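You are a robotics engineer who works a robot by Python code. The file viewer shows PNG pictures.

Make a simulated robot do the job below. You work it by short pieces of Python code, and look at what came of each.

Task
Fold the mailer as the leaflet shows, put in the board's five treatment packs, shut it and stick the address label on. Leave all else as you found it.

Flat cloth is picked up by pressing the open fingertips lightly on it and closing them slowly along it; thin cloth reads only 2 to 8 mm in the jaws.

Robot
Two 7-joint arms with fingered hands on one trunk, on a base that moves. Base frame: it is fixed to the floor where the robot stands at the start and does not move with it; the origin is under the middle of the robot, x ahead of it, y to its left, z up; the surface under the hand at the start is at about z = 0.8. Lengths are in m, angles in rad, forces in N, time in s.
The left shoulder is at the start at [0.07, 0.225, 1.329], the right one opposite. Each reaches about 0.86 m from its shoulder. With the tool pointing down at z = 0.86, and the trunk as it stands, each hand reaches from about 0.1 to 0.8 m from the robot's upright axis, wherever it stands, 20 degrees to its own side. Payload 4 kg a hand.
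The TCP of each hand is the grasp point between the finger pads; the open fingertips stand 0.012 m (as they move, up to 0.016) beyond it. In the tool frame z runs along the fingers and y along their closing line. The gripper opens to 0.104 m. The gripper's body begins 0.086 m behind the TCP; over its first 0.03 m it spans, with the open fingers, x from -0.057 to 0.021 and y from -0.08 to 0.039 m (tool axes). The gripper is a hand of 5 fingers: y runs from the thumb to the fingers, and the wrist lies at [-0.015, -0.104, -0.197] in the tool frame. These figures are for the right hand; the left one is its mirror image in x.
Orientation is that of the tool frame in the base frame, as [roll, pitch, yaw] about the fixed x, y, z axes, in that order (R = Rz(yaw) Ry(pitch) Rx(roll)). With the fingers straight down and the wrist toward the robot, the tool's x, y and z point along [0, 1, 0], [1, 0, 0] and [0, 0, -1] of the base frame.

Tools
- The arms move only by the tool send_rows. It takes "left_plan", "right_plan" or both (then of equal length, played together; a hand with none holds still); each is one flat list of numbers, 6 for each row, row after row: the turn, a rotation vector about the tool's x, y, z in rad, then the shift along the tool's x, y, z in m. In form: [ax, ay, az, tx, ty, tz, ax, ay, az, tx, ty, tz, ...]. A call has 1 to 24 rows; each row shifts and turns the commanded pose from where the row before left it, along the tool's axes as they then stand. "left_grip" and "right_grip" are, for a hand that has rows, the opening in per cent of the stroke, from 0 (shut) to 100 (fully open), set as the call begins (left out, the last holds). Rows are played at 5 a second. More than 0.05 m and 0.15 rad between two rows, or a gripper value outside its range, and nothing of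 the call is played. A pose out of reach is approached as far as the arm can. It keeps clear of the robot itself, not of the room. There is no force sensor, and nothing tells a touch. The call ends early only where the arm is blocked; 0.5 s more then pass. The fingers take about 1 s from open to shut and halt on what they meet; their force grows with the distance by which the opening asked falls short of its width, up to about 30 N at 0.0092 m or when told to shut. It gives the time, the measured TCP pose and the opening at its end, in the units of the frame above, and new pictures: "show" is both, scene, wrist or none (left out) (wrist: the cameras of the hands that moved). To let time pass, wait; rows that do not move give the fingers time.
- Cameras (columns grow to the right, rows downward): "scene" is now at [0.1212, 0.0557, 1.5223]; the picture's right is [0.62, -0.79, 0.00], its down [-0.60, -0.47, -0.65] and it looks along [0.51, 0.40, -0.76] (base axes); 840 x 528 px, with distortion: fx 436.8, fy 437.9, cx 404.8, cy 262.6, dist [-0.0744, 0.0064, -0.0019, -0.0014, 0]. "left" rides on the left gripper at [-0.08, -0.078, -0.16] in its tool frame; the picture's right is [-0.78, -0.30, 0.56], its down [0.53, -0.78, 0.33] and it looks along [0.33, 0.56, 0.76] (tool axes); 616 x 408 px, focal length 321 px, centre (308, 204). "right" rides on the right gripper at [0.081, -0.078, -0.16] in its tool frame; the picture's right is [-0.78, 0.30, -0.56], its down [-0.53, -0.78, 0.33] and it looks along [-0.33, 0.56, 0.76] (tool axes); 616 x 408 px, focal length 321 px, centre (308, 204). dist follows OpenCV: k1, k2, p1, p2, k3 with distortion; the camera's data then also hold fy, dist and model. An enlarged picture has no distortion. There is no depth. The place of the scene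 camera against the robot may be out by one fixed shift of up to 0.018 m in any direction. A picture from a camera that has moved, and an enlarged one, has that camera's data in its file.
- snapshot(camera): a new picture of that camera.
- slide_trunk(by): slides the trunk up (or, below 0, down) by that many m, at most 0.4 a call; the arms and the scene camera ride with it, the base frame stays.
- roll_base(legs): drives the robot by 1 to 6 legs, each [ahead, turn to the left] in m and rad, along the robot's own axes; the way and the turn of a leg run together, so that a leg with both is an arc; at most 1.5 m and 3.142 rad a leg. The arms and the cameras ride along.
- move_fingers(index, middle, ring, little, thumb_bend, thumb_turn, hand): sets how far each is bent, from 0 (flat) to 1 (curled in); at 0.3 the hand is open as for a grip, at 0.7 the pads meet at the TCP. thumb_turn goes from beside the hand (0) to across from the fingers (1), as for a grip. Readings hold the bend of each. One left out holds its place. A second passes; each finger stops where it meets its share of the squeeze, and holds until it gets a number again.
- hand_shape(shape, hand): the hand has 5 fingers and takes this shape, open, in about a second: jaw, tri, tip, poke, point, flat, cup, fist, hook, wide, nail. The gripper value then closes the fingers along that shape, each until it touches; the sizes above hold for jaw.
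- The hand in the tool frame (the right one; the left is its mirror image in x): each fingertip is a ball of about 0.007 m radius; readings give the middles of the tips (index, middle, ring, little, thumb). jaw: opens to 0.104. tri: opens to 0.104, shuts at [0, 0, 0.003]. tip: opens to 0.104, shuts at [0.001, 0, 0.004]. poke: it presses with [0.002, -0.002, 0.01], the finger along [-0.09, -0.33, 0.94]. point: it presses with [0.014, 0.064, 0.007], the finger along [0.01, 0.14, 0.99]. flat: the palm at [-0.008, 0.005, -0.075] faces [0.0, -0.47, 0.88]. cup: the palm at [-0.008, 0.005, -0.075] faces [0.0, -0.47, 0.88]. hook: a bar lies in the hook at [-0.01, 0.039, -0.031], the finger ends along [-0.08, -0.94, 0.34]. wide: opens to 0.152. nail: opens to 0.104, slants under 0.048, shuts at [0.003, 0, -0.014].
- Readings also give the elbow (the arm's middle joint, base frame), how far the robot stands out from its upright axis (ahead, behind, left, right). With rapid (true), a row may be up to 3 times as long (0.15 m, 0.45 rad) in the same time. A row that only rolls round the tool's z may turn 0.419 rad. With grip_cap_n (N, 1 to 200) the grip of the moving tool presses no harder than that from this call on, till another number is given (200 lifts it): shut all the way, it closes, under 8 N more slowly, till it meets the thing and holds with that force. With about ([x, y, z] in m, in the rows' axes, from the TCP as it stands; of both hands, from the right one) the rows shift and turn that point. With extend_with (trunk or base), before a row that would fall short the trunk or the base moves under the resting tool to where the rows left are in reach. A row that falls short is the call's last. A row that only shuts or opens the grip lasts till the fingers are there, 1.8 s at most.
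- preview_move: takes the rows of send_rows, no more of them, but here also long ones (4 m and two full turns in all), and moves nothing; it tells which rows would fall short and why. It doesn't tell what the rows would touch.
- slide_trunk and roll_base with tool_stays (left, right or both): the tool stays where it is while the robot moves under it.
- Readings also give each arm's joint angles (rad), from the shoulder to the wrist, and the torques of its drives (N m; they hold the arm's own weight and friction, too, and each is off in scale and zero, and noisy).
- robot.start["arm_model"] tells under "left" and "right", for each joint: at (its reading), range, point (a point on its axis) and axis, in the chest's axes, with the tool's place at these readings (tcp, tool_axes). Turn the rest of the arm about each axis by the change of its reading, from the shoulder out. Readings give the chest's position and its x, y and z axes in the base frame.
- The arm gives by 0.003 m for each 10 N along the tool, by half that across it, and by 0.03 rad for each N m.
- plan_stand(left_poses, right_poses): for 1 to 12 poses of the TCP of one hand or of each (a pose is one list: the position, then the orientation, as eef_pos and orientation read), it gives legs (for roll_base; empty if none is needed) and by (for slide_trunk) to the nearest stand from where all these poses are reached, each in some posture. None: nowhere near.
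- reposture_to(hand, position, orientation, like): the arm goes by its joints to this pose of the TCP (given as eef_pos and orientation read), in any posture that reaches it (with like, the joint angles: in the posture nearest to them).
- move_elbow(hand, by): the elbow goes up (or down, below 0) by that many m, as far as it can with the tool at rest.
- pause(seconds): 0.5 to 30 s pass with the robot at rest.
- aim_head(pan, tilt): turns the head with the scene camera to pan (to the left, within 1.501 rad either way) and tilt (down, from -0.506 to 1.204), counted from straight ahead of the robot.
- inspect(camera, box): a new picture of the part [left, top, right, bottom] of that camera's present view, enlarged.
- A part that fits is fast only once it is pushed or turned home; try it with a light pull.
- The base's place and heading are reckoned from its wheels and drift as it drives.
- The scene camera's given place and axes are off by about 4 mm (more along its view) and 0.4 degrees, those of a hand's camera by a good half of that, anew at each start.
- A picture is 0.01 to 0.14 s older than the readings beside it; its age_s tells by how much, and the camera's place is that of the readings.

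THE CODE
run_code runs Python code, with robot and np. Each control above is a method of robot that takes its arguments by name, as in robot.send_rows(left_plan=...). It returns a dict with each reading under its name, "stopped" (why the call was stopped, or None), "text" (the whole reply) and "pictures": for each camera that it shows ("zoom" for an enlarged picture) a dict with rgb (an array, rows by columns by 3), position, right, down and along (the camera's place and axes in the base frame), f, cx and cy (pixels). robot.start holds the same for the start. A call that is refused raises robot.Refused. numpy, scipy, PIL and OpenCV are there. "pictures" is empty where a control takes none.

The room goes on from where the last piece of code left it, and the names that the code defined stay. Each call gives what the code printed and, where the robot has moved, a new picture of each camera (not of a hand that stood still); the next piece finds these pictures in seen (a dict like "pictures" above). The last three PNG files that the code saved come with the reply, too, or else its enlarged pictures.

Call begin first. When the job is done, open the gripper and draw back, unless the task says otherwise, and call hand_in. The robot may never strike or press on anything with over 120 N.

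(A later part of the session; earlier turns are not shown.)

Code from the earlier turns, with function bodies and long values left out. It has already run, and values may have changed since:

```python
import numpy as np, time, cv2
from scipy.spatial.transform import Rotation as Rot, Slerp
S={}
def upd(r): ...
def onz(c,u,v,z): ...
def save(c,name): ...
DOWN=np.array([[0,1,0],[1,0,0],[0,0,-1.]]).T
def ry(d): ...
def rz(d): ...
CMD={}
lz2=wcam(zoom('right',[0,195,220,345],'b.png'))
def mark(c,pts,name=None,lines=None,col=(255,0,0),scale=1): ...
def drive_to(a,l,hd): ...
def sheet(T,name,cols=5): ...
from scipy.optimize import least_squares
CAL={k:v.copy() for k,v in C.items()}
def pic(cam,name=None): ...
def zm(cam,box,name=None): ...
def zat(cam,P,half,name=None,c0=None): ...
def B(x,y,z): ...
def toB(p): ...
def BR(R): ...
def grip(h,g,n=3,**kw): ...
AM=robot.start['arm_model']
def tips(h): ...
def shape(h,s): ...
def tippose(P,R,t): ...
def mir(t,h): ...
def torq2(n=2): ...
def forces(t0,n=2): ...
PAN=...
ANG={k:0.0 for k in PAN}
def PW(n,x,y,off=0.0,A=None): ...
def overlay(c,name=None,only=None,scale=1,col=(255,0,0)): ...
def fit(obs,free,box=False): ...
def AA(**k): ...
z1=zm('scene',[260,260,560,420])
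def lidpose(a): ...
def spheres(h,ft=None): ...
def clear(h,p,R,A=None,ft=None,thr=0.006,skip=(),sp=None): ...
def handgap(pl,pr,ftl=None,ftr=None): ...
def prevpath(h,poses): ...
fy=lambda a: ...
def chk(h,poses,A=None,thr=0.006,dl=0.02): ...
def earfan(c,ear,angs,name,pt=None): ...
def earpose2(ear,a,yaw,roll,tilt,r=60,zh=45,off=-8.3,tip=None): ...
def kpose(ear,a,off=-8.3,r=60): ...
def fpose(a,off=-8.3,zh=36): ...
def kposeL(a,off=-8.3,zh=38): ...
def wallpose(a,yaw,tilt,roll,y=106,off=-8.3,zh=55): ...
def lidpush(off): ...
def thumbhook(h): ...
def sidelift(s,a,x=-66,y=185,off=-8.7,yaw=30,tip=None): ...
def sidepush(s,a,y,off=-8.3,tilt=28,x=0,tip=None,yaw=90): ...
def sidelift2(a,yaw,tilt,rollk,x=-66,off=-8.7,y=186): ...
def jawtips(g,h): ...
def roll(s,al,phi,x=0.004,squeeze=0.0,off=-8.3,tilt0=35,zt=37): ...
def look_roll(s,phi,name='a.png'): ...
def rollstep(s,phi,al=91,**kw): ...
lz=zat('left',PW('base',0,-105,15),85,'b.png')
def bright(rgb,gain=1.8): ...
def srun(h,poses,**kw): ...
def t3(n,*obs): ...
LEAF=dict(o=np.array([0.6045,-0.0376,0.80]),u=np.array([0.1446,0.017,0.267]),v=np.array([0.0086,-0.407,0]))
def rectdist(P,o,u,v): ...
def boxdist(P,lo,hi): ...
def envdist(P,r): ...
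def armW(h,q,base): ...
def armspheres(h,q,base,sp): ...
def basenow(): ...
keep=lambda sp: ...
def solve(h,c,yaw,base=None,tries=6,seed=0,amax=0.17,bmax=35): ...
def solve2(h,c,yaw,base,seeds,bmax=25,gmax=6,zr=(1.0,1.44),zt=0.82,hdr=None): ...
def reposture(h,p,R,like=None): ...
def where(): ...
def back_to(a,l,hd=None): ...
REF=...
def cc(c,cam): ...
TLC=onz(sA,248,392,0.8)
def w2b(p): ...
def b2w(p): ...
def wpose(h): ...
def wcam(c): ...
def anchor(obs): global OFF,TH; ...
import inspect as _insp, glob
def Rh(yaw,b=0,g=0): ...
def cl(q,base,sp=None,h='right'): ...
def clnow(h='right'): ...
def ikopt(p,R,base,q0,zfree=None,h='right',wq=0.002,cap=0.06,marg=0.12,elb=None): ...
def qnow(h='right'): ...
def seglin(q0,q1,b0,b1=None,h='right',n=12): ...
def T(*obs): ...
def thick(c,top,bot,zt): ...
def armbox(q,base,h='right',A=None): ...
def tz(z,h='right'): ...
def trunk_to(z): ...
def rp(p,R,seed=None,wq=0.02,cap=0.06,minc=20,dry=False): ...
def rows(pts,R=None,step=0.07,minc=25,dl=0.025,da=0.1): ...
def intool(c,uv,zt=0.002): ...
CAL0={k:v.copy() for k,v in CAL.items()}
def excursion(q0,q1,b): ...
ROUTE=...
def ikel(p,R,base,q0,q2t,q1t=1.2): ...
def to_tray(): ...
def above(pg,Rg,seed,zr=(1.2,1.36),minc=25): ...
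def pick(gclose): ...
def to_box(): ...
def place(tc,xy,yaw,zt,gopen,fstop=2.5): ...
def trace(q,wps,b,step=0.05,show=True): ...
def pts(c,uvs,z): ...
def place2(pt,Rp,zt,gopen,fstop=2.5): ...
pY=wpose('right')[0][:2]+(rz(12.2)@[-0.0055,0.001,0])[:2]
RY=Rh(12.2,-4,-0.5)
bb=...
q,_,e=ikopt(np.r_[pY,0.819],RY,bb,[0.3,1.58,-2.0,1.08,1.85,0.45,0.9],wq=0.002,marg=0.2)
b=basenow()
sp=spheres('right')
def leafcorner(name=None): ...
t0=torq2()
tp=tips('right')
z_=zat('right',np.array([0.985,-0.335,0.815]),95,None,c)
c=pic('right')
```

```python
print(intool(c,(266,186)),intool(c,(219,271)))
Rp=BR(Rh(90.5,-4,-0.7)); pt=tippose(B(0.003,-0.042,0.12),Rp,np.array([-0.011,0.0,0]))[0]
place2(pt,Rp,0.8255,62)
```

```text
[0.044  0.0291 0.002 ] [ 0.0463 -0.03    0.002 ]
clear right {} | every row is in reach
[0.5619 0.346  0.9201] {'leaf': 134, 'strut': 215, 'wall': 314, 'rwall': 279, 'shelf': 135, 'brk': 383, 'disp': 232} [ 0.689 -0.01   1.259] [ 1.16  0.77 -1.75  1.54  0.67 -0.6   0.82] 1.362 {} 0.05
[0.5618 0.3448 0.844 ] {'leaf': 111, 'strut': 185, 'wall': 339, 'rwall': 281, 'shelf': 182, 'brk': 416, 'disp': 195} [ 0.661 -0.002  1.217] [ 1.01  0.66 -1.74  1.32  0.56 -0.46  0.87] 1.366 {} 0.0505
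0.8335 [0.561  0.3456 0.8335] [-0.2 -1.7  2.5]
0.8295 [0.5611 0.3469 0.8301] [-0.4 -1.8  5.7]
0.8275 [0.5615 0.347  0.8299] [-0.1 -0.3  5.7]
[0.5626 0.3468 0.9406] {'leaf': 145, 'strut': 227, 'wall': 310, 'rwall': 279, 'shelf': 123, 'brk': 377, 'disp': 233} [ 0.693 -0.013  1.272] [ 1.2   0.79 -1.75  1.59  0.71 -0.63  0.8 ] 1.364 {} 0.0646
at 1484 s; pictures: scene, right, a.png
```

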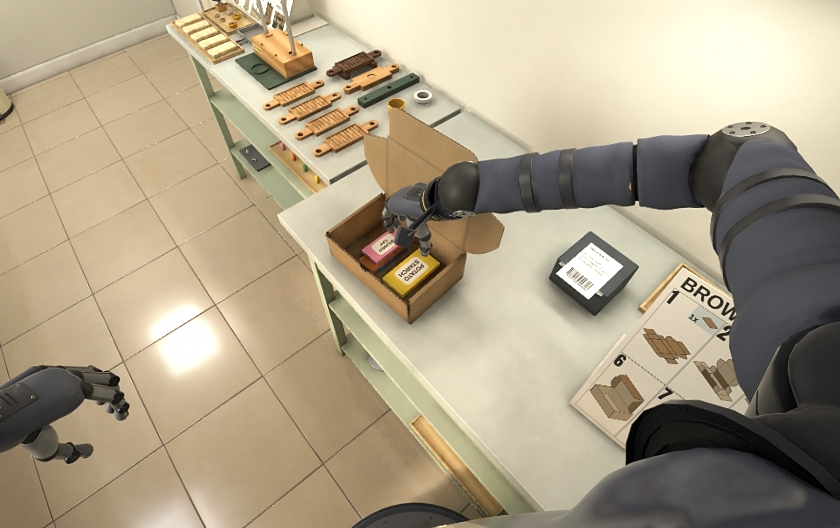

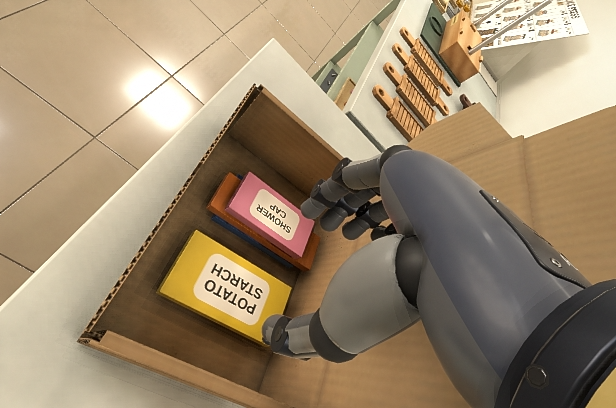

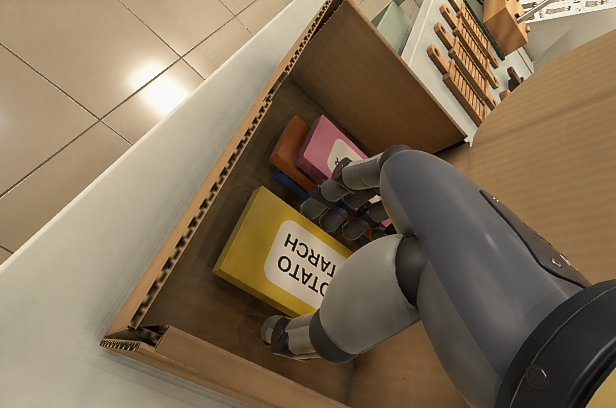

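```python
c=pic('right')
print('yellow',np.array([toB(onz(c,*uv,0.825)) for uv in [(196,229),(292,288),(160,290)]]).round(4))
print('orange',np.array([toB(onz(c,*uv,0.823)) for uv in [(227,172),(320,240),(309,268),(209,205)]]).round(4))
print(sorted(glob.glob('*.png')))
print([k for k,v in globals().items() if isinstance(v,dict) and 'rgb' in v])
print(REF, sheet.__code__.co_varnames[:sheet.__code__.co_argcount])
```

```text
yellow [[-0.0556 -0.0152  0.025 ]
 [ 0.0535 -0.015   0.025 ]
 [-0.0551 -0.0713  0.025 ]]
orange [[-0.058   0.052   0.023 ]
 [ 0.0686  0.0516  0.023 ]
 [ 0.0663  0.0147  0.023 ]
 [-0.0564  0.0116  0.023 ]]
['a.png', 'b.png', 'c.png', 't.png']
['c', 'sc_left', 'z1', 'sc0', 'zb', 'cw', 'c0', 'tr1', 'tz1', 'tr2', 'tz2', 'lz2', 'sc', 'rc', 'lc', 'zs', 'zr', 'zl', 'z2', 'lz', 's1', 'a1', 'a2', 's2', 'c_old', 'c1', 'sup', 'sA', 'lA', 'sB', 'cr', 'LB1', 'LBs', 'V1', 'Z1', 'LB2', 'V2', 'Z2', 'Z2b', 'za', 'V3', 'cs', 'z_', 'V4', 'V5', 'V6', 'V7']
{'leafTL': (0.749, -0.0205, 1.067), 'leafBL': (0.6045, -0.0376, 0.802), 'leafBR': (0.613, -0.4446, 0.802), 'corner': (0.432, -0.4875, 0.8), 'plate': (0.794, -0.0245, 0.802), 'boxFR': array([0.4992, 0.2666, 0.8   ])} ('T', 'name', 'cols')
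at 1484 s; pictures: none, as the robot has not moved
```

```python
for k in ['z1','lz2','lz','sc0','sc_left','c0']:
    v=globals()[k]; print(k,v['rgb'].shape,np.round(v['position'],3),np.round(v['along'],2),round(v['f']))
save(z1,'a.png'); save(lz2,'b.png'); save(lz,'c.png')
```

```text
z1 (526, 840, 3) [0.223 0.374 1.472] [ 0.59  0.01 -0.81] 1198
lz2 (408, 616, 3) [0.728 0.091 1.352] [ 0.33 -0.57 -0.76] 873
lz (408, 616, 3) [0.389 0.491 0.974] [ 0.44 -0.49 -0.75] 769
sc0 (528, 840, 3) [0.123 0.06  1.629] [ 0.53  0.32 -0.78] 437
sc_left (528, 840, 3) [0.068 0.103 1.658] [ 0.14  0.81 -0.56] 437
c0 (528, 840, 3) [0.133 0.011 1.522] [ 0.62  0.2  -0.76] 437
at 1484 s; pictures: a.png, b.png, c.png
```

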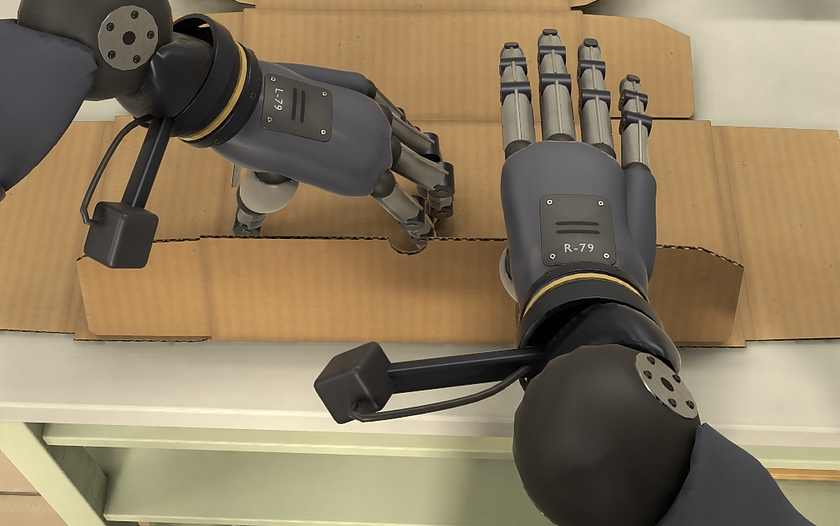

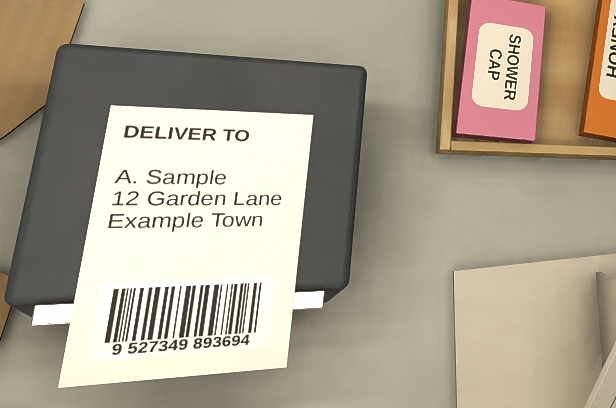

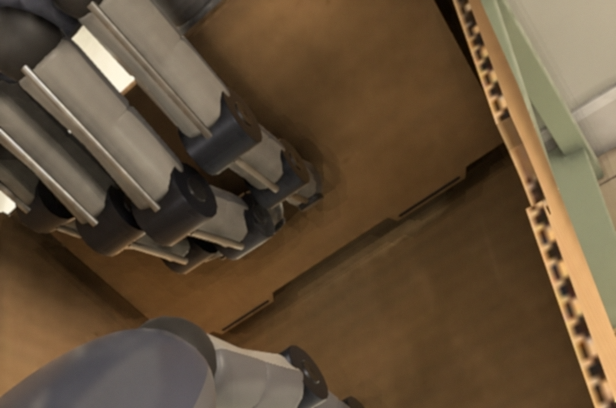

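```python
grip('right',40,3,grip_cap_n=200)
rp((0.535,0.19,0.97),Rh(88),seed=ROUTE[3][1],cap=0.04)
rows([(0.53,0.17,1.11)],Rh(88))
trunk_to(1.437)
pl,Rl=wpose('left'); srun('left',[(pl+[0,0,0.06],Rl)],dl=0.02)
print(wpose('right')[0],wpose('left')[0],clnow(),where(),S['stands out'])
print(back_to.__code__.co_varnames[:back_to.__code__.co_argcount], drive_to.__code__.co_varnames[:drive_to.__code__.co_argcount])
```

```text
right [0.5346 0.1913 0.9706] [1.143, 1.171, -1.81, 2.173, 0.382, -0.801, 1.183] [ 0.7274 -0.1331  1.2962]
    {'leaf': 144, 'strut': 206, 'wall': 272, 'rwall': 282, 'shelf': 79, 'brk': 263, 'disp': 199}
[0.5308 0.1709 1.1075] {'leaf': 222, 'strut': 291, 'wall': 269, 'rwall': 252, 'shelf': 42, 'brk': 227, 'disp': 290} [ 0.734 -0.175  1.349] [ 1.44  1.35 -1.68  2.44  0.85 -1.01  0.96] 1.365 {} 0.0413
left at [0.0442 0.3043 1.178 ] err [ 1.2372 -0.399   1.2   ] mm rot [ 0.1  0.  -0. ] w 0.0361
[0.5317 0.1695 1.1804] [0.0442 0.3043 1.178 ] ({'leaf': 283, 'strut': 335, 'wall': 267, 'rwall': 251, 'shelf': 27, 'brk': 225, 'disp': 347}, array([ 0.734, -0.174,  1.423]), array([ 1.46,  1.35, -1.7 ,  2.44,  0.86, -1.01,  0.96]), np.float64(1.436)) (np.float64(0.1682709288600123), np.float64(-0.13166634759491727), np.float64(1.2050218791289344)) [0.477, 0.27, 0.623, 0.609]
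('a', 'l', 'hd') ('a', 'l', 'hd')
at 1492 s; pictures: scene, right, left
```

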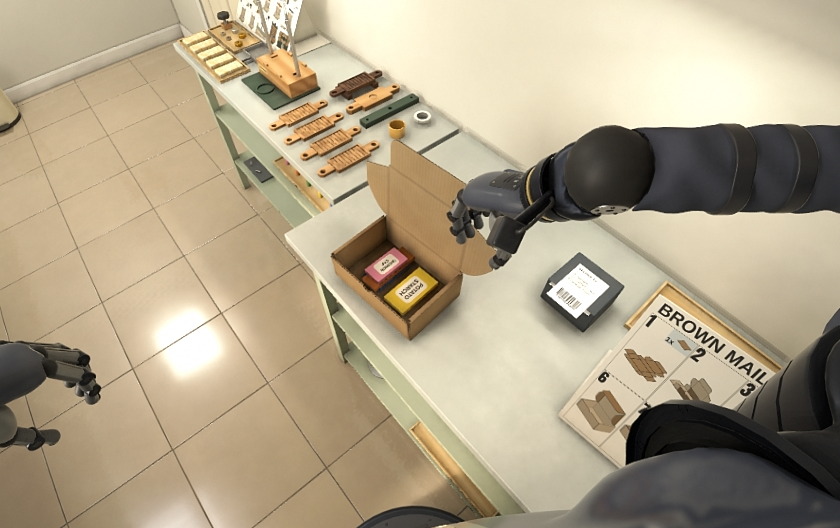

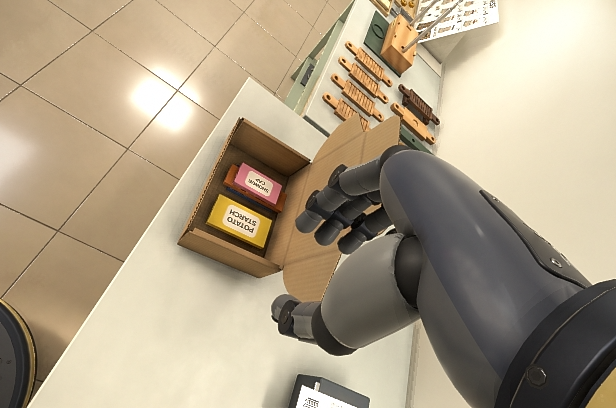

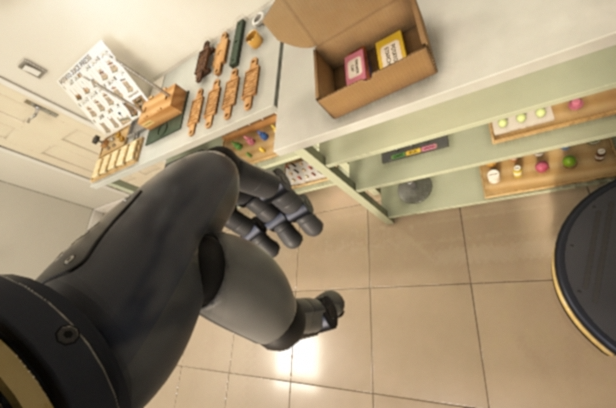

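```python
def legs_to(a,l):
    x,y,h=where(); hd=np.arctan2(l-y,a-x); return float(hd-h),float(np.hypot(a-x,l-y))
t,d=legs_to(0.106,0.377); print(t,d)
r=upd(robot.roll_base(legs=[[0,t]])); CMD.clear(); print(where())
if not r['stopped']:
    t,d=legs_to(0.106,0.377)
    r=upd(robot.roll_base(legs=[[d,0]])); CMD.clear(); print(where())
```

```text
0.48758832260475504 0.5124637760433823
(np.float64(0.17288186283880802), np.float64(-0.12779474742919933), np.float64(1.6790218791289346))
(np.float64(0.11654248057649846), np.float64(0.37223549566245745), np.float64(1.6850218791289349))
at 1498 s; pictures: scene, right, left
```

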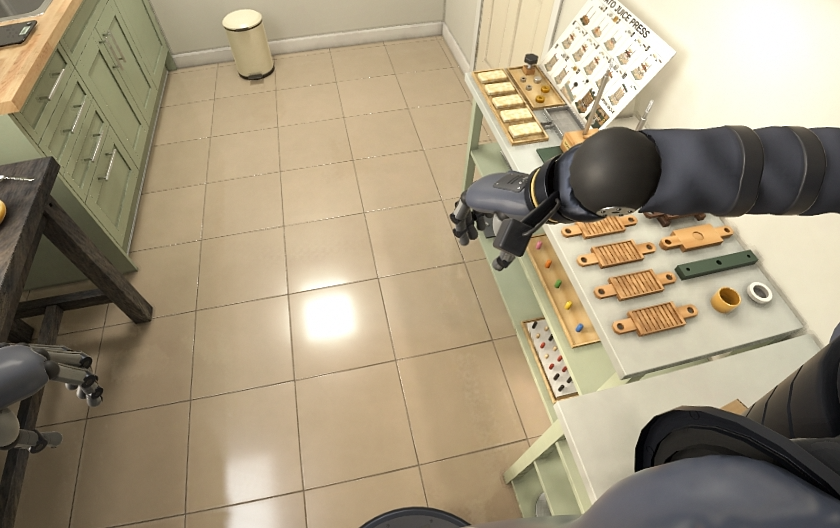

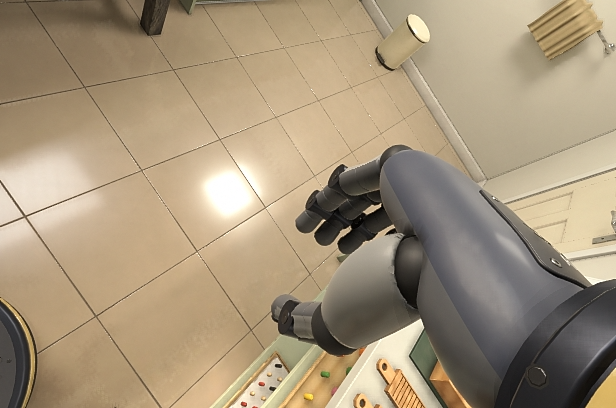

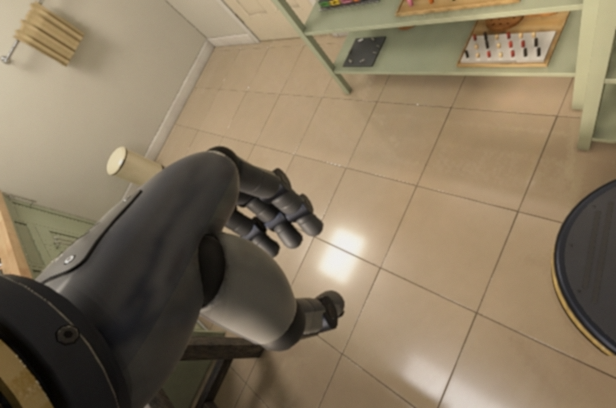

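```python
r=upd(robot.roll_base(legs=[[0,float(0.05-where()[2])]])); CMD.clear(); print(where())
CAL['scene']=CAL0['scene'].copy()
upd(robot.aim_head(pan=0.0,tilt=0.95))
print(wpose('right')[0],wpose('left')[0])
c=pic('scene'); im=overlay(c,'a.png',only=['F','K','Lid','T','Dr','Dl','Or','Ol']); mark(c,np.vstack([tips('right'),tips('left')]),'b.png');
```

```text
(np.float64(0.11634616286180835), np.float64(0.3696720098803828), np.float64(0.09102187912893467))
[0.5447 0.1835 1.1816] [0.4496 0.6797 1.1775]
at 1503 s; pictures: scene, right, left, a.png, b.png
```

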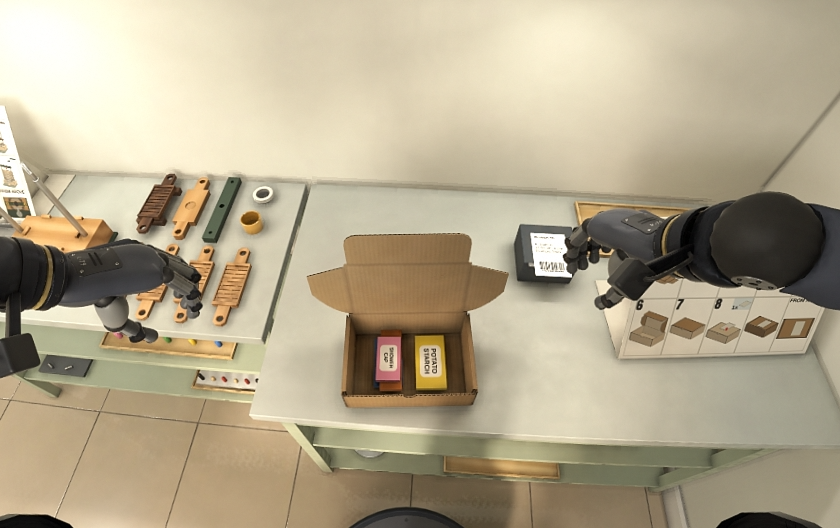

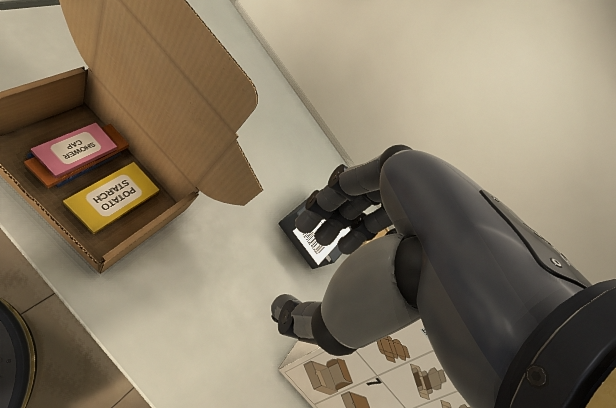

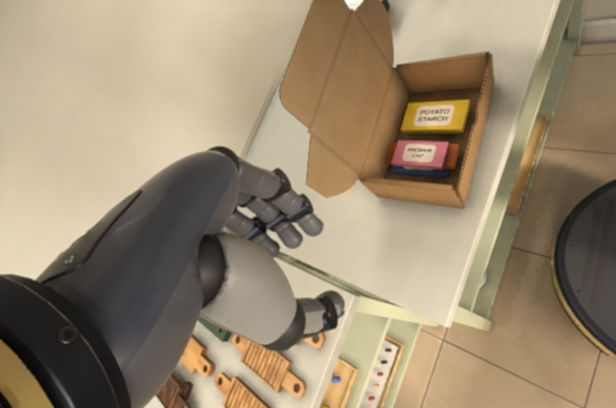

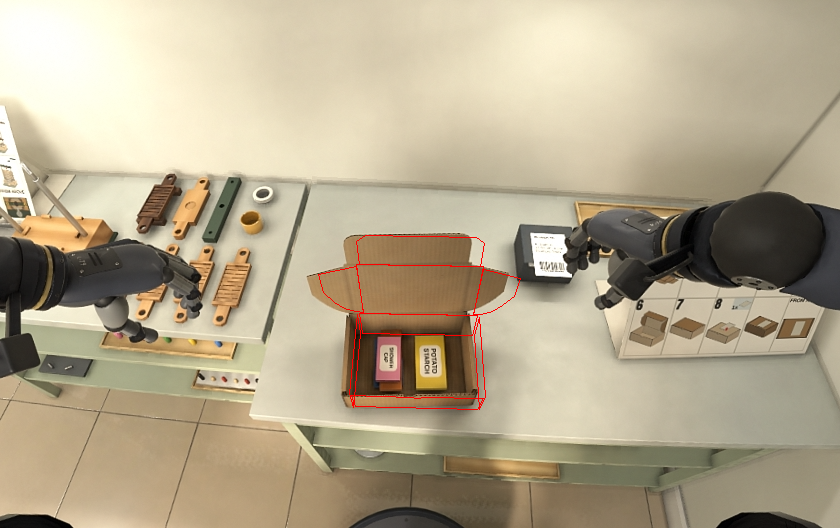

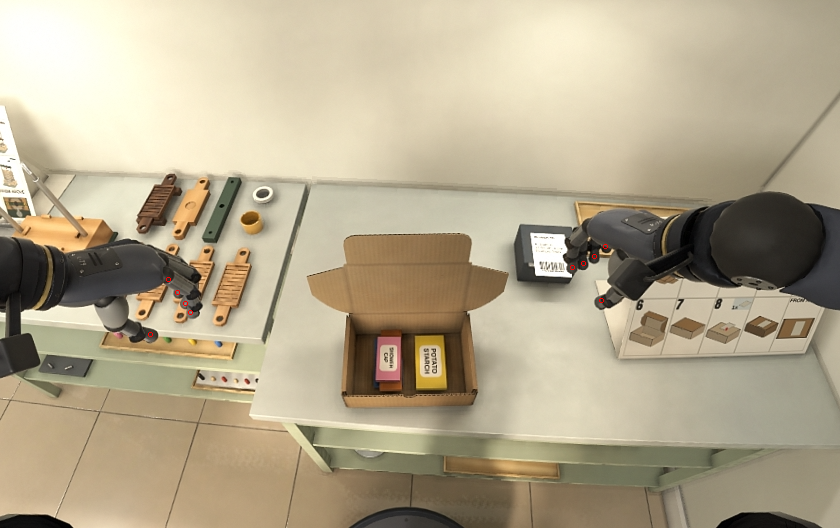

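```python
zB=zm('scene',[260,225,560,413],'a.png'); zL=zm('scene',[615,270,825,370],'b.png'); zL2=zm('scene',[700,290,820,360],'c.png')
print(TLC, PAN['Lid'][3],PAN['T'][3],PAN['Dr'][3],PAN['F'][3],PAN['K'][3])
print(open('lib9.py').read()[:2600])
```

```text
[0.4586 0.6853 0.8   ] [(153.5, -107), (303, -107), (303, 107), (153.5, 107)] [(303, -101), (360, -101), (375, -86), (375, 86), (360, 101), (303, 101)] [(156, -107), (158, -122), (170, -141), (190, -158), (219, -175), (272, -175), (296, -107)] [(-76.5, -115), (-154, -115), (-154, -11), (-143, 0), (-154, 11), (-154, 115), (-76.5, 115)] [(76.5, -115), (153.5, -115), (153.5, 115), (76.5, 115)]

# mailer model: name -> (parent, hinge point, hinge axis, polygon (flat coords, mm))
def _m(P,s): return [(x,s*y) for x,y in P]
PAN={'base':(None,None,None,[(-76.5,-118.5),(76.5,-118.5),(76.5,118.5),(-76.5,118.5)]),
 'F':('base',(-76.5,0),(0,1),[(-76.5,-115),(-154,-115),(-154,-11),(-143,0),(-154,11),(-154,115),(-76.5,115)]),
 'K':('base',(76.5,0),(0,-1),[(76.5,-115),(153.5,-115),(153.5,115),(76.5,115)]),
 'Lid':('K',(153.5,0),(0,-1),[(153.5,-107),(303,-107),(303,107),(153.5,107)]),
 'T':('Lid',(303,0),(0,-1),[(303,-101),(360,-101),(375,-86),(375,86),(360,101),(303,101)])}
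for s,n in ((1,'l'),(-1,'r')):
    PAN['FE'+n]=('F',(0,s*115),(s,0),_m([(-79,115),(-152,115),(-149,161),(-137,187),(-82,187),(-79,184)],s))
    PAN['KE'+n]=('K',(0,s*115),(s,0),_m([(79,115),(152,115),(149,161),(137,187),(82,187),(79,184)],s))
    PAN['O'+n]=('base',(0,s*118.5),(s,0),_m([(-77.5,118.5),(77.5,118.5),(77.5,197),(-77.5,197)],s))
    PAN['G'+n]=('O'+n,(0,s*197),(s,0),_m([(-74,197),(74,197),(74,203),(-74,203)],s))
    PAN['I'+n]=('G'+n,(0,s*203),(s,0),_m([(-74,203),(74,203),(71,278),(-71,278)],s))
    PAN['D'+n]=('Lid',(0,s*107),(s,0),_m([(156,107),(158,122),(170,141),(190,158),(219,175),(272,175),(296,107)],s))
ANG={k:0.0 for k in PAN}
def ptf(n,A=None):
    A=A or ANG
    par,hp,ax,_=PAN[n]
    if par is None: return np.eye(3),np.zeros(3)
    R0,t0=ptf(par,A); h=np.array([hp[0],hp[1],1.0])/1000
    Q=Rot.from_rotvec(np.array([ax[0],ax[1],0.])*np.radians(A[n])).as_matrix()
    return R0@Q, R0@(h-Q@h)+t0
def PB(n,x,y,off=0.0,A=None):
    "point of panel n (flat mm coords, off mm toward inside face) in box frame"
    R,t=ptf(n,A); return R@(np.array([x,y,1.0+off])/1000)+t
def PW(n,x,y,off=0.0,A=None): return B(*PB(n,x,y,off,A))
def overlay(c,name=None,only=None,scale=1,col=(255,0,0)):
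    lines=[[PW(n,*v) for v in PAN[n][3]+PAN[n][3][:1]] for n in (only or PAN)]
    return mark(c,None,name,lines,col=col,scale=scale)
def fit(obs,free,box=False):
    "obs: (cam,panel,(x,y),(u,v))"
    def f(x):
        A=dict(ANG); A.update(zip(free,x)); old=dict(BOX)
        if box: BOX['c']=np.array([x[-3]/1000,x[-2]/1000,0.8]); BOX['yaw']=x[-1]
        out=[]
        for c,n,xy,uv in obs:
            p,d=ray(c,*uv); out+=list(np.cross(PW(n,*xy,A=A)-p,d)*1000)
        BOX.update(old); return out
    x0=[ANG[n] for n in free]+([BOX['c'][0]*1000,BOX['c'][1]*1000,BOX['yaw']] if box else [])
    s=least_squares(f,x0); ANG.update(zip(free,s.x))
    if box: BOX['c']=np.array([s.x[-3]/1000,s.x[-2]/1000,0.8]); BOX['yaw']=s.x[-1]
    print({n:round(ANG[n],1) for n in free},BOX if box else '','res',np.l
at 1503 s; pictures: a.png, b.png, c.png
```

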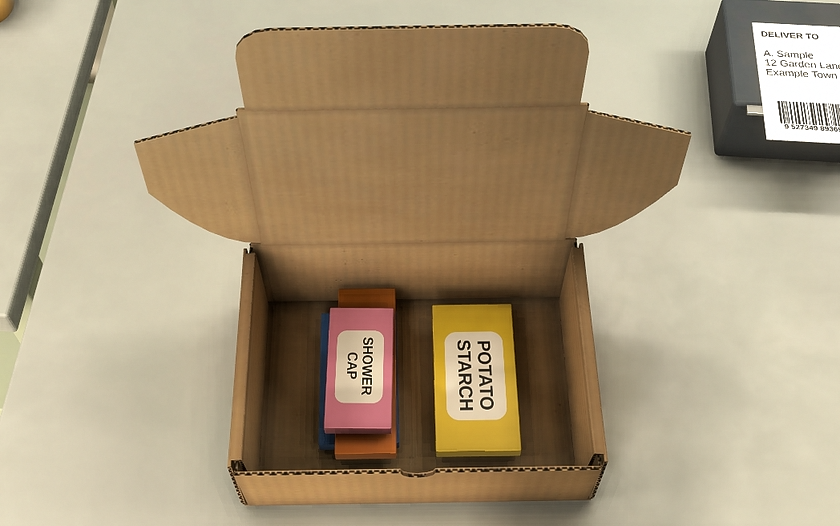

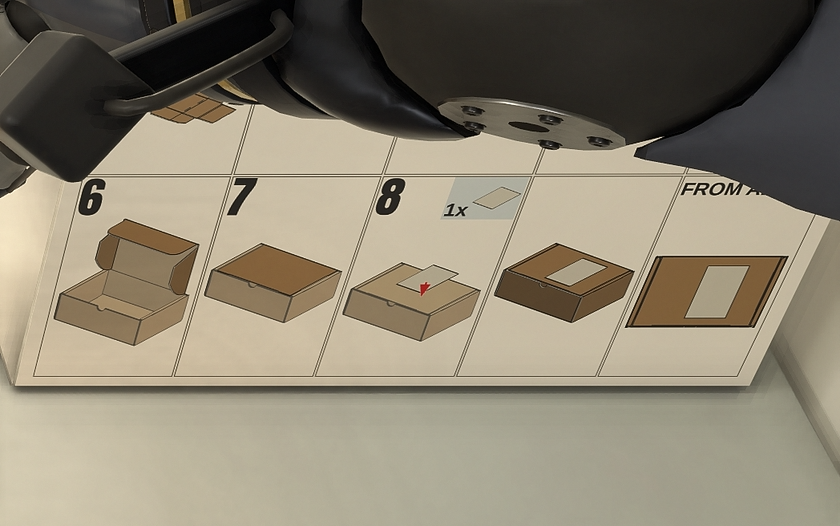

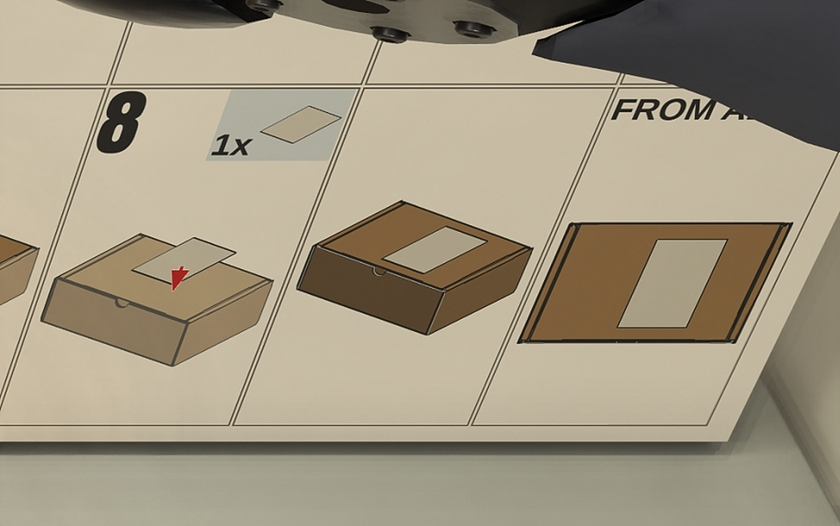

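```python
Hm=cv2.getPerspectiveTransform(np.float32([(571,223),(793,223),(735,343),(518,343)]),np.float32([(78.5,120.5),(78.5,-120.5),(-78.5,-120.5),(-78.5,120.5)]))
Lq=cv2.perspectiveTransform(np.float32([[(657,239),(728,239),(687,327),(617,327)]]),Hm)[0]; print(Lq.round(1),Lq.mean(0))
zT=zm('scene',[225,395,289,435],'b.png')
c=pic('scene')
anchor([(zL,REF['leafBL'],(15,385)),(zL,REF['leafBR'],(750,385)),(c,TLC,(250.5,414.5)),(zB,B(-0.0775,0.1195,0),(243,503)),(zB,B(-0.0775,-0.1195,0),(593,498))])
zB=zm('scene',[260,225,560,413])
fit([(zB,'base',(-77.5,119.5),(243,503)),(zB,'base',(-77.5,-119.5),(593,498)),(zB,'F',(-154,115),(231,473)),(zB,'F',(-154,-115),(601,468)),(zB,'Lid',(303,107),(236,108)),(zB,'Lid',(303,-107),(588,103)),(zB,'Dl',(272,175),(135,143)),(zB,'Dr',(272,-175),(691,133)),(zB,'K',(153.5,107),(251,243)),(zB,'K',(153.5,-107),(575,239))],['F','K','Lid'],box=True)
overlay(zB,'a.png',only=['F','K','Lid','T','Dr','Dl','Or','Ol']);
```

```text
[[ 58.   19.2]
 [ 58.  -58.1]
 [-57.1 -58.8]
 [-57.1  18.7]] [  0.4133 -19.7654]
anchor [ 0.0216 -0.0093  2.5402] res [4.5 8.2 0.6 1.7 1.2] robot at [0.1114 0.3744 0.0467]
{'F': np.float64(85.1), 'K': np.float64(87.2), 'Lid': np.float64(-1.5)} {'c': array([0.5681, 0.3913, 0.8   ]), 'yaw': np.float64(3.366408785360602)} res [0.7 0.6 1.9 0.3 1.  0.6 0.9 1.1 7.6 7.6]
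at 1503 s; pictures: b.png, a.png
```

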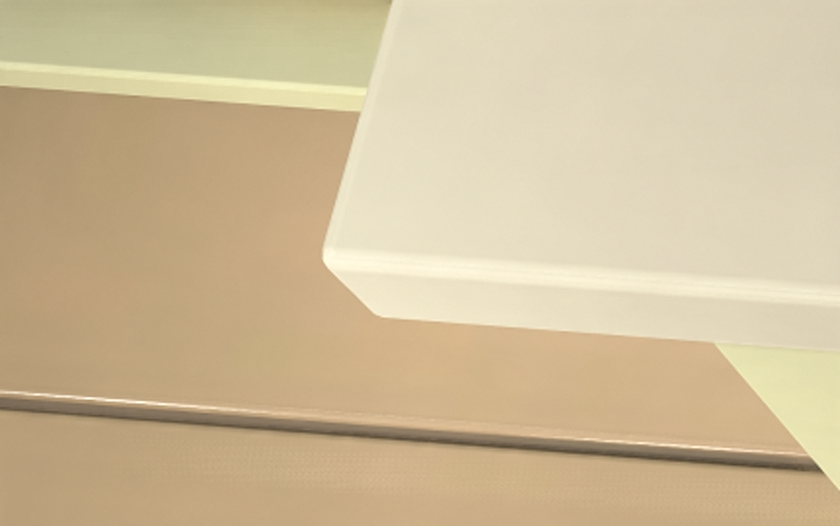

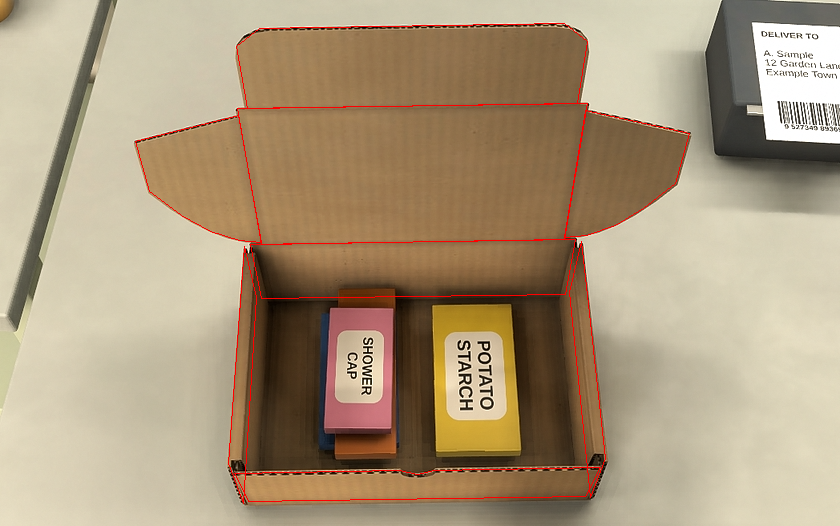

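```python
LEAF['o']=LEAF['o']+[0,0,0]
shape('right','point'); upd(robot.pause(seconds=0.5)); PTR=np.array(S['right_fingertips']); print(PTR)
SPP=spheres('right')
def holdpose(h,y,up=10):
    lean=90-(ANG['K']+ANG['Lid']+ANG['T'])
    R=BR(ry(lean)@DOWN); return tippose(PW('T',303+up,y),R,[0,0,0.003])
def dtip(c,th,x=260,d=56,off=-8.3):
    s=1 if c=='l' else -1
    return PW('D'+c,x,s*(107+d),off,AA(**{'D'+c:th}))
def envh(h,p,R,sp):
    P=p+sp[0]@R.T; d=envdist(P,sp[1]); return round(min(v.min() for v in d.values())*1000)
HP=holdpose('left',-55); print(HP[0],clear('left',*HP,ft=jawtips(0,'left')))
res=[]
for yaw in (20,45,70,90,105):
  for be in (-25,0,20):
    for ga in (-30,-15,0):
        R=BR(Rh(yaw,be,ga)); row=[]
        for th in (0,55,110):
            p,_=tippose(dtip('r',th),R,PTR[0]); cc_=clear('right',p,R,A=AA(Dr=th),thr=0.03,sp=SPP)
            m=min([v for k,v in cc_.items() if not k.startswith('Dr:idxT') and not k.startswith('Dr:idx3')]+[30])
            row.append((m,handgap(HP,(p,R),jawtips(0,'left'),PTR)[0],envh('right',p,R,SPP)))
        res.append((yaw,be,ga,row))
for r_ in res:
    a=np.array(r_[3])
    if a[:,0].max()>2: print(r_)
```

```text
[[ 0.0145  0.0628 -0.0001]
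 [-0.0097 -0.0069 -0.057 ]
 [-0.0246 -0.0104 -0.0634]
 [-0.0372 -0.0101 -0.067 ]
 [ 0.0178  0.0305 -0.0273]]
[0.6636 0.3419 1.04  ] {'T:thT': -1, 'T:idxT': 0, 'T:midT': 0, 'T:ringT': 1, 'T:litT': 2, 'T:idx3': 3, 'Lid:idxT': 4, 'Lid:midT': 4, 'Lid:thT': 4, 'T:th3': 5, 'T:mid3': 5, 'T:ring3': 5}
(20, 0, -30, [(-8, 96, 138), (-2, 88, 178), (5, 58, 216)])
(20, 20, -30, [(-6, 100, 138), (3, 93, 178), (9, 61, 208)])
(20, 20, -15, [(-2, 100, 138), (4, 90, 178), (6, 57, 209)])
(20, 20, 0, [(2, 51, 138), (5, 79, 178), (3, 49, 208)])
(45, -25, -30, [(-7, 95, 138), (-6, 88, 178), (3, 60, 204)])
(45, 0, -30, [(-6, 99, 126), (1, 90, 164), (6, 58, 184)])
(45, 20, -30, [(-2, 101, 112), (6, 93, 152), (8, 59, 174)])
(45, 20, -15, [(1, 99, 113), (5, 89, 156), (5, 55, 177)])
(45, 20, 0, [(4, 83, 110), (5, 86, 156), (1, 44, 180)])
(70, -25, -30, [(-8, 98, 86), (-2, 91, 133), (7, 61, 171)])
(70, 0, -30, [(-3, 100, 54), (3, 90, 102), (7, 58, 133)])
(70, 20, -30, [(1, 101, 22), (7, 91, 70), (7, 57, 102)])
(70, 20, -15, [(3, 98, 30), (5, 87, 77), (2, 49, 114)])
(70, 20, 0, [(5, 94, 67), (3, 81, 99), (-2, 38, 140)])
(90, -25, -30, [(-8, 100, 16), (1, 92, 64), (8, 61, 99)])
(90, -25, -15, [(-8, 96, 72), (-3, 88, 120), (4, 58, 155)])
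(90, 0, -30, [(-1, 100, -18), (5, 90, 30), (6, 56, 70)])
(90, 20, -30, [(4, 100, -34), (8, 90, 3), (4, 54, 49)])
(90, 20, -15, [(4, 96, 16), (4, 85, 35), (0, 43, 81)])
(90, 20, 0, [(4, 91, 83), (1, 76, 94), (-4, 33, 137)])
(105, -25, -30, [(-6, 101, -27), (3, 93, 16), (9, 61, 61)])
(105, -25, -15, [(-7, 98, 35), (-1, 89, 75), (6, 57, 115)])
(105, 0, -30, [(1, 99, -6), (5, 89, 2), (5, 54, 53)])
(105, 20, -30, [(6, 99, 20), (7, 88, 7), (2, 49, 56)])
(105, 20, -15, [(5, 94, 61), (3, 82, 54), (-2, 39, 99)])
(105, 20, 0, [(4, 87, 118), (-1, 72, 120), (-5, 29, 162)])
at 1505 s; pictures: scene, right
```

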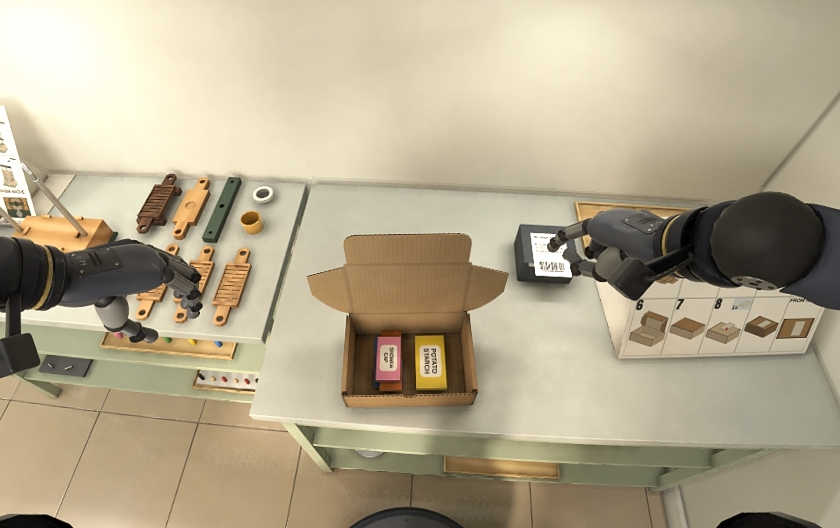

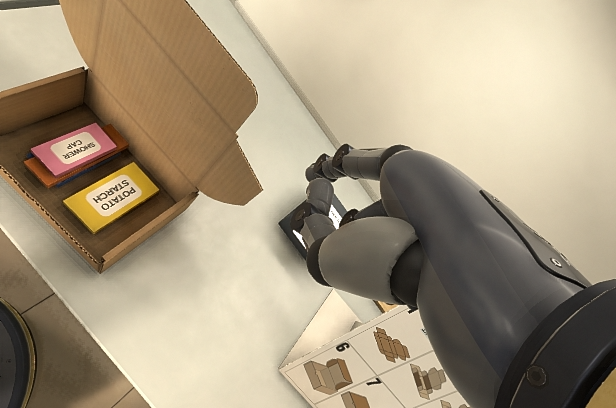

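```python
def pushR(c,th):
    t=np.clip(th/110,0,1); yaw=48-18*t; be=24-4*t; ga=-6-16*t
    R=Rh(yaw,be,ga) if c=='r' else Rh(-yaw,-be,ga)
    return BR(R)
def pushpose(c,th,**k):
    h='right' if c=='r' else 'left'
    return tippose(dtip(c,th,**k),pushR(c,th),mir(PTR[0],h))
for th in (0,30,60,90,112):
    p,R=pushpose('r',th); print(th,p,clear('right',p,R,A=AA(Dr=th),thr=0.006,sp=SPP),handgap(HP,(p,R),jawtips(0,'left'),PTR))
trunk_to(1.42)
grip('left',36,3)
up=(HP[0]+HP[1]@[0,0,-0.105],HP[1])
print(chk('left',[(np.array([0.60,0.45,1.17]),HP[1]),up,HP]))
srun('left',[(np.array([0.60,0.45,1.17]),HP[1]),up],dl=0.03,da=0.1)
srun('left',[HP],dl=0.015)
zB=zm('scene',[260,180,560,368]); overlay(zB,'a.png',only=['Lid','T','Dr','Dl']);
```

```text
0 [0.6434 0.1789 0.9715] {'Dr:idxT': 0, 'Dr:idx3': 2, 'Dr:idx2': 4} (98, 'idxT', 'idx2')
30 [0.6089 0.185  0.9695] {'Dr:idxT': 0, 'Dr:idx3': 2, 'Dr:idx2': 5} (99, 'idxT', 'idx2')
60 [0.5801 0.2061 0.9672] {'Dr:idxT': 0, 'Dr:idx3': 2, 'Dr:idx2': 6} (87, 'th2', 'idx2')
90 [0.5635 0.2377 0.9639] {'Dr:idxT': 0, 'Dr:idx3': 3} (70, 'th2', 'idx2')
112 [0.5615 0.2631 0.9611] {'Dr:idxT': 0, 'Dr:idx3': 3} (57, 'th2', 'idx2')
clear left {} | left hand would fall short: row 1, 2, 3 (row 1: joint 5, 6, 7 at its end (1 is at the shoulder); short by 0.132 m and 0.419 rad; another posture of the arm reaches the last pose; with extend_with the robot looks for a place from which the rows are in reach)
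99
Traceback (most recent call last):
  File "code179", line 15, in <module>
    srun('left',[(np.array([0.60,0.45,1.17]),HP[1]),up],dl=0.03,da=0.1)
    ~~~~^^^^^^^^^^^^^^^^^^^^^^^^^^^^^^^^^^^^^^^^^^^^^^^^^^^^^^^^^^^^^^^
  File "code97", line 4, in srun
    if not t.startswith('every'): raise RuntimeError(t)
                                  ^^^^^^^^^^^^^^^^^^^^^
RuntimeError: left hand would fall short: row 1, 2 (row 1: joint 5, 6, 7 at its end (1 is at the shoulder); short by 0.132 m and 0.419 rad; another posture of the arm reaches the last pose; with extend_with the robot looks for a place from which the rows are in reach)
at 1507 s; pictures: scene, right, left
```

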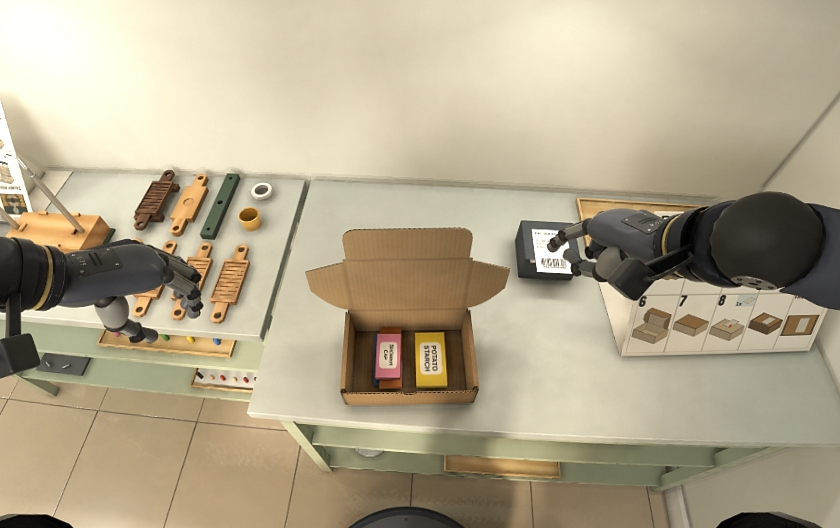

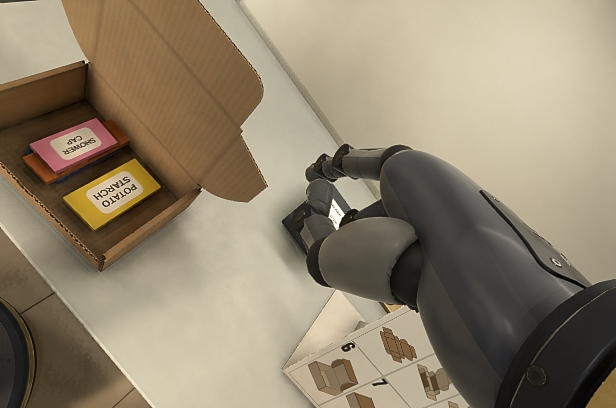

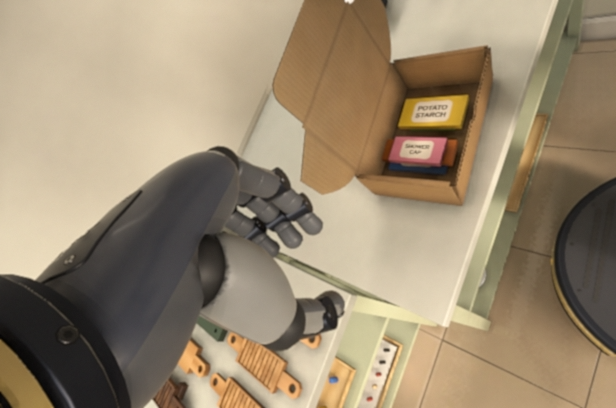

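```python
code='''
def ikh(h,p,R,seed,base=None,wq=0.3,marg=0.1):
    base=basenow() if base is None else base; rng=np.array(AM[h]['range']); seed=np.array(seed,float); mid=rng.mean(1); half=(rng[:,1]-rng[:,0])/2
    def f(q):
        pp,RR,_=armW(h,q,base)
        return np.r_[(pp-p)*300,100*Rot.from_matrix(RR@R.T).as_rotvec(),wq*(q-seed),1.0*((q-mid)/half)**4]
    s=least_squares(f,np.clip(seed,rng[:,0]+marg+0.01,rng[:,1]-marg-0.01),bounds=(rng[:,0]+marg,rng[:,1]-marg))
    return s.x,float(np.abs(s.fun[:6]).max()/300),armW(h,s.x,base)[2][3]
'''
open('lib14.py','a').write(code); exec(code)
def holdpose(h,y,up=10,tilt=12):
    lean=90-(ANG['K']+ANG['Lid']+ANG['T'])
    R=BR(ry(lean-tilt)@DOWN); return tippose(PW('T',303+up,y),R,[0,0,0.003])
for tilt in (0,12,20):
    HP=holdpose('left',-55,tilt=tilt); up=(HP[0]+[0.007,0,0.105],HP[1])
    print(tilt,clear('left',*HP,ft=jawtips(0,'left')))
    for P in (up,HP):
        q,e,el=ikh('left',*P,[0.8,0.8,-1.0,2.0,0.0,-1.3,0.0]); print('   ',q.round(2),round(e,4),el.round(2))
print(qnow('left'),qnow('right'))
```

```text
0 {'T:thT': -1, 'T:idxT': 0, 'T:midT': 0, 'T:ringT': 1, 'T:litT': 2, 'T:idx3': 3, 'Lid:idxT': 4, 'Lid:midT': 4, 'Lid:thT': 4, 'T:th3': 5, 'T:mid3': 5, 'T:ring3': 5}
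    [ 1.24  0.13 -1.39  1.54  0.67 -1.56  1.34] 0.0 [0.48 0.64 1.32]
    [ 0.86  0.07 -1.19  1.44  0.28 -1.49  1.16] 0.0 [0.42 0.62 1.21]
12 {'T:litT': -2, 'T:thT': -1, 'T:idxT': 0, 'T:midT': 0, 'T:ringT': 0, 'T:lit1': 0, 'T:lit3': 2, 'T:idx3': 2, 'Lid:thT': 3, 'T:ring3': 4, 'T:mid3': 4, 'Lid:idxT': 5, 'Lid:midT': 5, 'T:th3': 5}
    [ 1.02  0.12 -1.25  1.67  0.25 -1.64  1.26] 0.0 [0.45 0.64 1.25]
    [ 0.67  0.05 -1.1   1.54 -0.1  -1.45  1.12] 0.0 [0.38 0.62 1.17]
20 {'T:lit1': -5, 'T:litT': -4, 'T:lit3': -1, 'T:thT': -1, 'T:idx1': -1, 'T:ringT': -1, 'T:idxT': -1, 'T:midT': -1, 'T:ring1': 1, 'T:idx3': 1, 'Lid:thT': 2, 'T:lit2': 2, 'T:ring3': 2, 'T:mid3': 3, 'T:mid1': 3, 'T:idx2': 4, 'T:th3': 6, 'Lid:idxT': 6, 'Lid:midT': 6}
    [ 0.73  0.03 -1.03  1.73 -0.16 -1.61  1.03] 0.0 [0.4  0.61 1.18]
    [ 0.57  0.05 -1.09  1.58 -0.31 -1.38  1.13] 0.0 [0.36 0.61 1.15]
[-0.541  1.344  0.405  2.389 -1.735  0.965  3.012] [ 1.466  1.353 -1.691  2.44   0.874 -1.011  0.942]
at 1507 s; pictures: none, as the robot has not moved
```

```python
code='''
def jpath(h,q1,n=25,ft=None):
    q0=qnow(h); b=basenow(); P=[]; m=99; envm=999
    for t in np.linspace(0,1,n):
        q=q0+(q1-q0)*t; p,R,_=armW(h,q,b); P.append(p)
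        cc_=clear(h,p,R,thr=0.099,ft=ft); m=min([m]+list(cc_.values())); envm=min(envm,min(cl(q,b,h=h).values()))
    P=np.array(P); return P.min(0).round(2),P.max(0).round(2),'box',m,'env',envm
'''
open('lib14.py','a').write(code); exec(code)
HP=holdpose('left',-55,tilt=4); up=(HP[0]+[0.007,0,0.105],HP[1])
mid=(np.array([0.47,0.56,1.17]),BR(Rh(-25)))
q,e,el=ikh('left',*mid,[0.9,0.6,-1.0,2.2,0.3,-1.5,1.2]); print(q.round(2),e,el,jpath('left',q))
q2,e,el=ikh('left',*mid,[-0.3,1.2,0.3,2.3,1.2,-1.2,0.1]); print(q2.round(2),e,el,jpath('left',q2))
```

```text
[ 1.39  1.13 -1.61  2.41  0.91 -1.11  0.98] 0.03643892478751809 [0.3099 0.9031 1.3909] (array([0.46, 0.5 , 1.16]), array([0.58, 0.67, 1.35]), 'box', 99, 'env', 193)
[ 0.96  1.09 -1.13  2.41  0.9  -1.27  0.85] 0.03645575578863203 [0.2972 0.8968 1.3303] (array([0.46, 0.53, 1.16]), array([0.61, 0.67, 1.36]), 'box', 99, 'env', 177)
at 1507 s; pictures: none, as the robot has not moved
```

```python
mid=(np.array([0.55,0.50,1.18]),BR(Rh(-20)))
q,e,el=ikh('left',*mid,[1.2,0.6,-1.3,2.1,0.7,-1.4,1.2]); jp=jpath('left',q); print(q.round(2),e,el,jp)
assert e<1e-3 and jp[3]>40
reposture('left',*mid,[float(x) for x in q]); CMD.clear()
print(chk('left',[up,HP]))
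srun('left',[up],dl=0.03,da=0.1)
srun('left',[HP],dl=0.015); print(qnow('left'),b2w(S['left_elbow']))
zB=zm('scene',[260,180,560,368]); overlay(zB,'a.png',only=['Lid','T','Dr','Dl']);
```

```text
[ 1.32  0.83 -1.46  2.31  0.81 -1.35  1.18] 3.789345921656473e-05 [0.387  0.8473 1.3637] (array([0.46, 0.47, 1.16]), array([0.63, 0.67, 1.38]), 'box', 99, 'env', 153)
left [0.5504 0.5001 1.1798] [1.278, 0.827, -1.41, 2.311, 0.803, -1.384, 1.148] [0.3849 0.8471 1.3538]
clear left {} | every row is in reach
99
left at [0.6715 0.3441 1.1465] err [1.0686 2.2759 1.5428] mm rot [-0.3 -0.3  0.5] w 0.0373
left at [0.6633 0.3425 1.0406] err [-0.1203  0.6289  0.6428] mm rot [-0.4 -0.3  0.4] w 0.0373
[ 1.126  0.14  -1.583  1.492  0.475 -1.375  1.499] [0.4653 0.6469 1.28  ]
at 1515 s; pictures: scene, left, a.png
```

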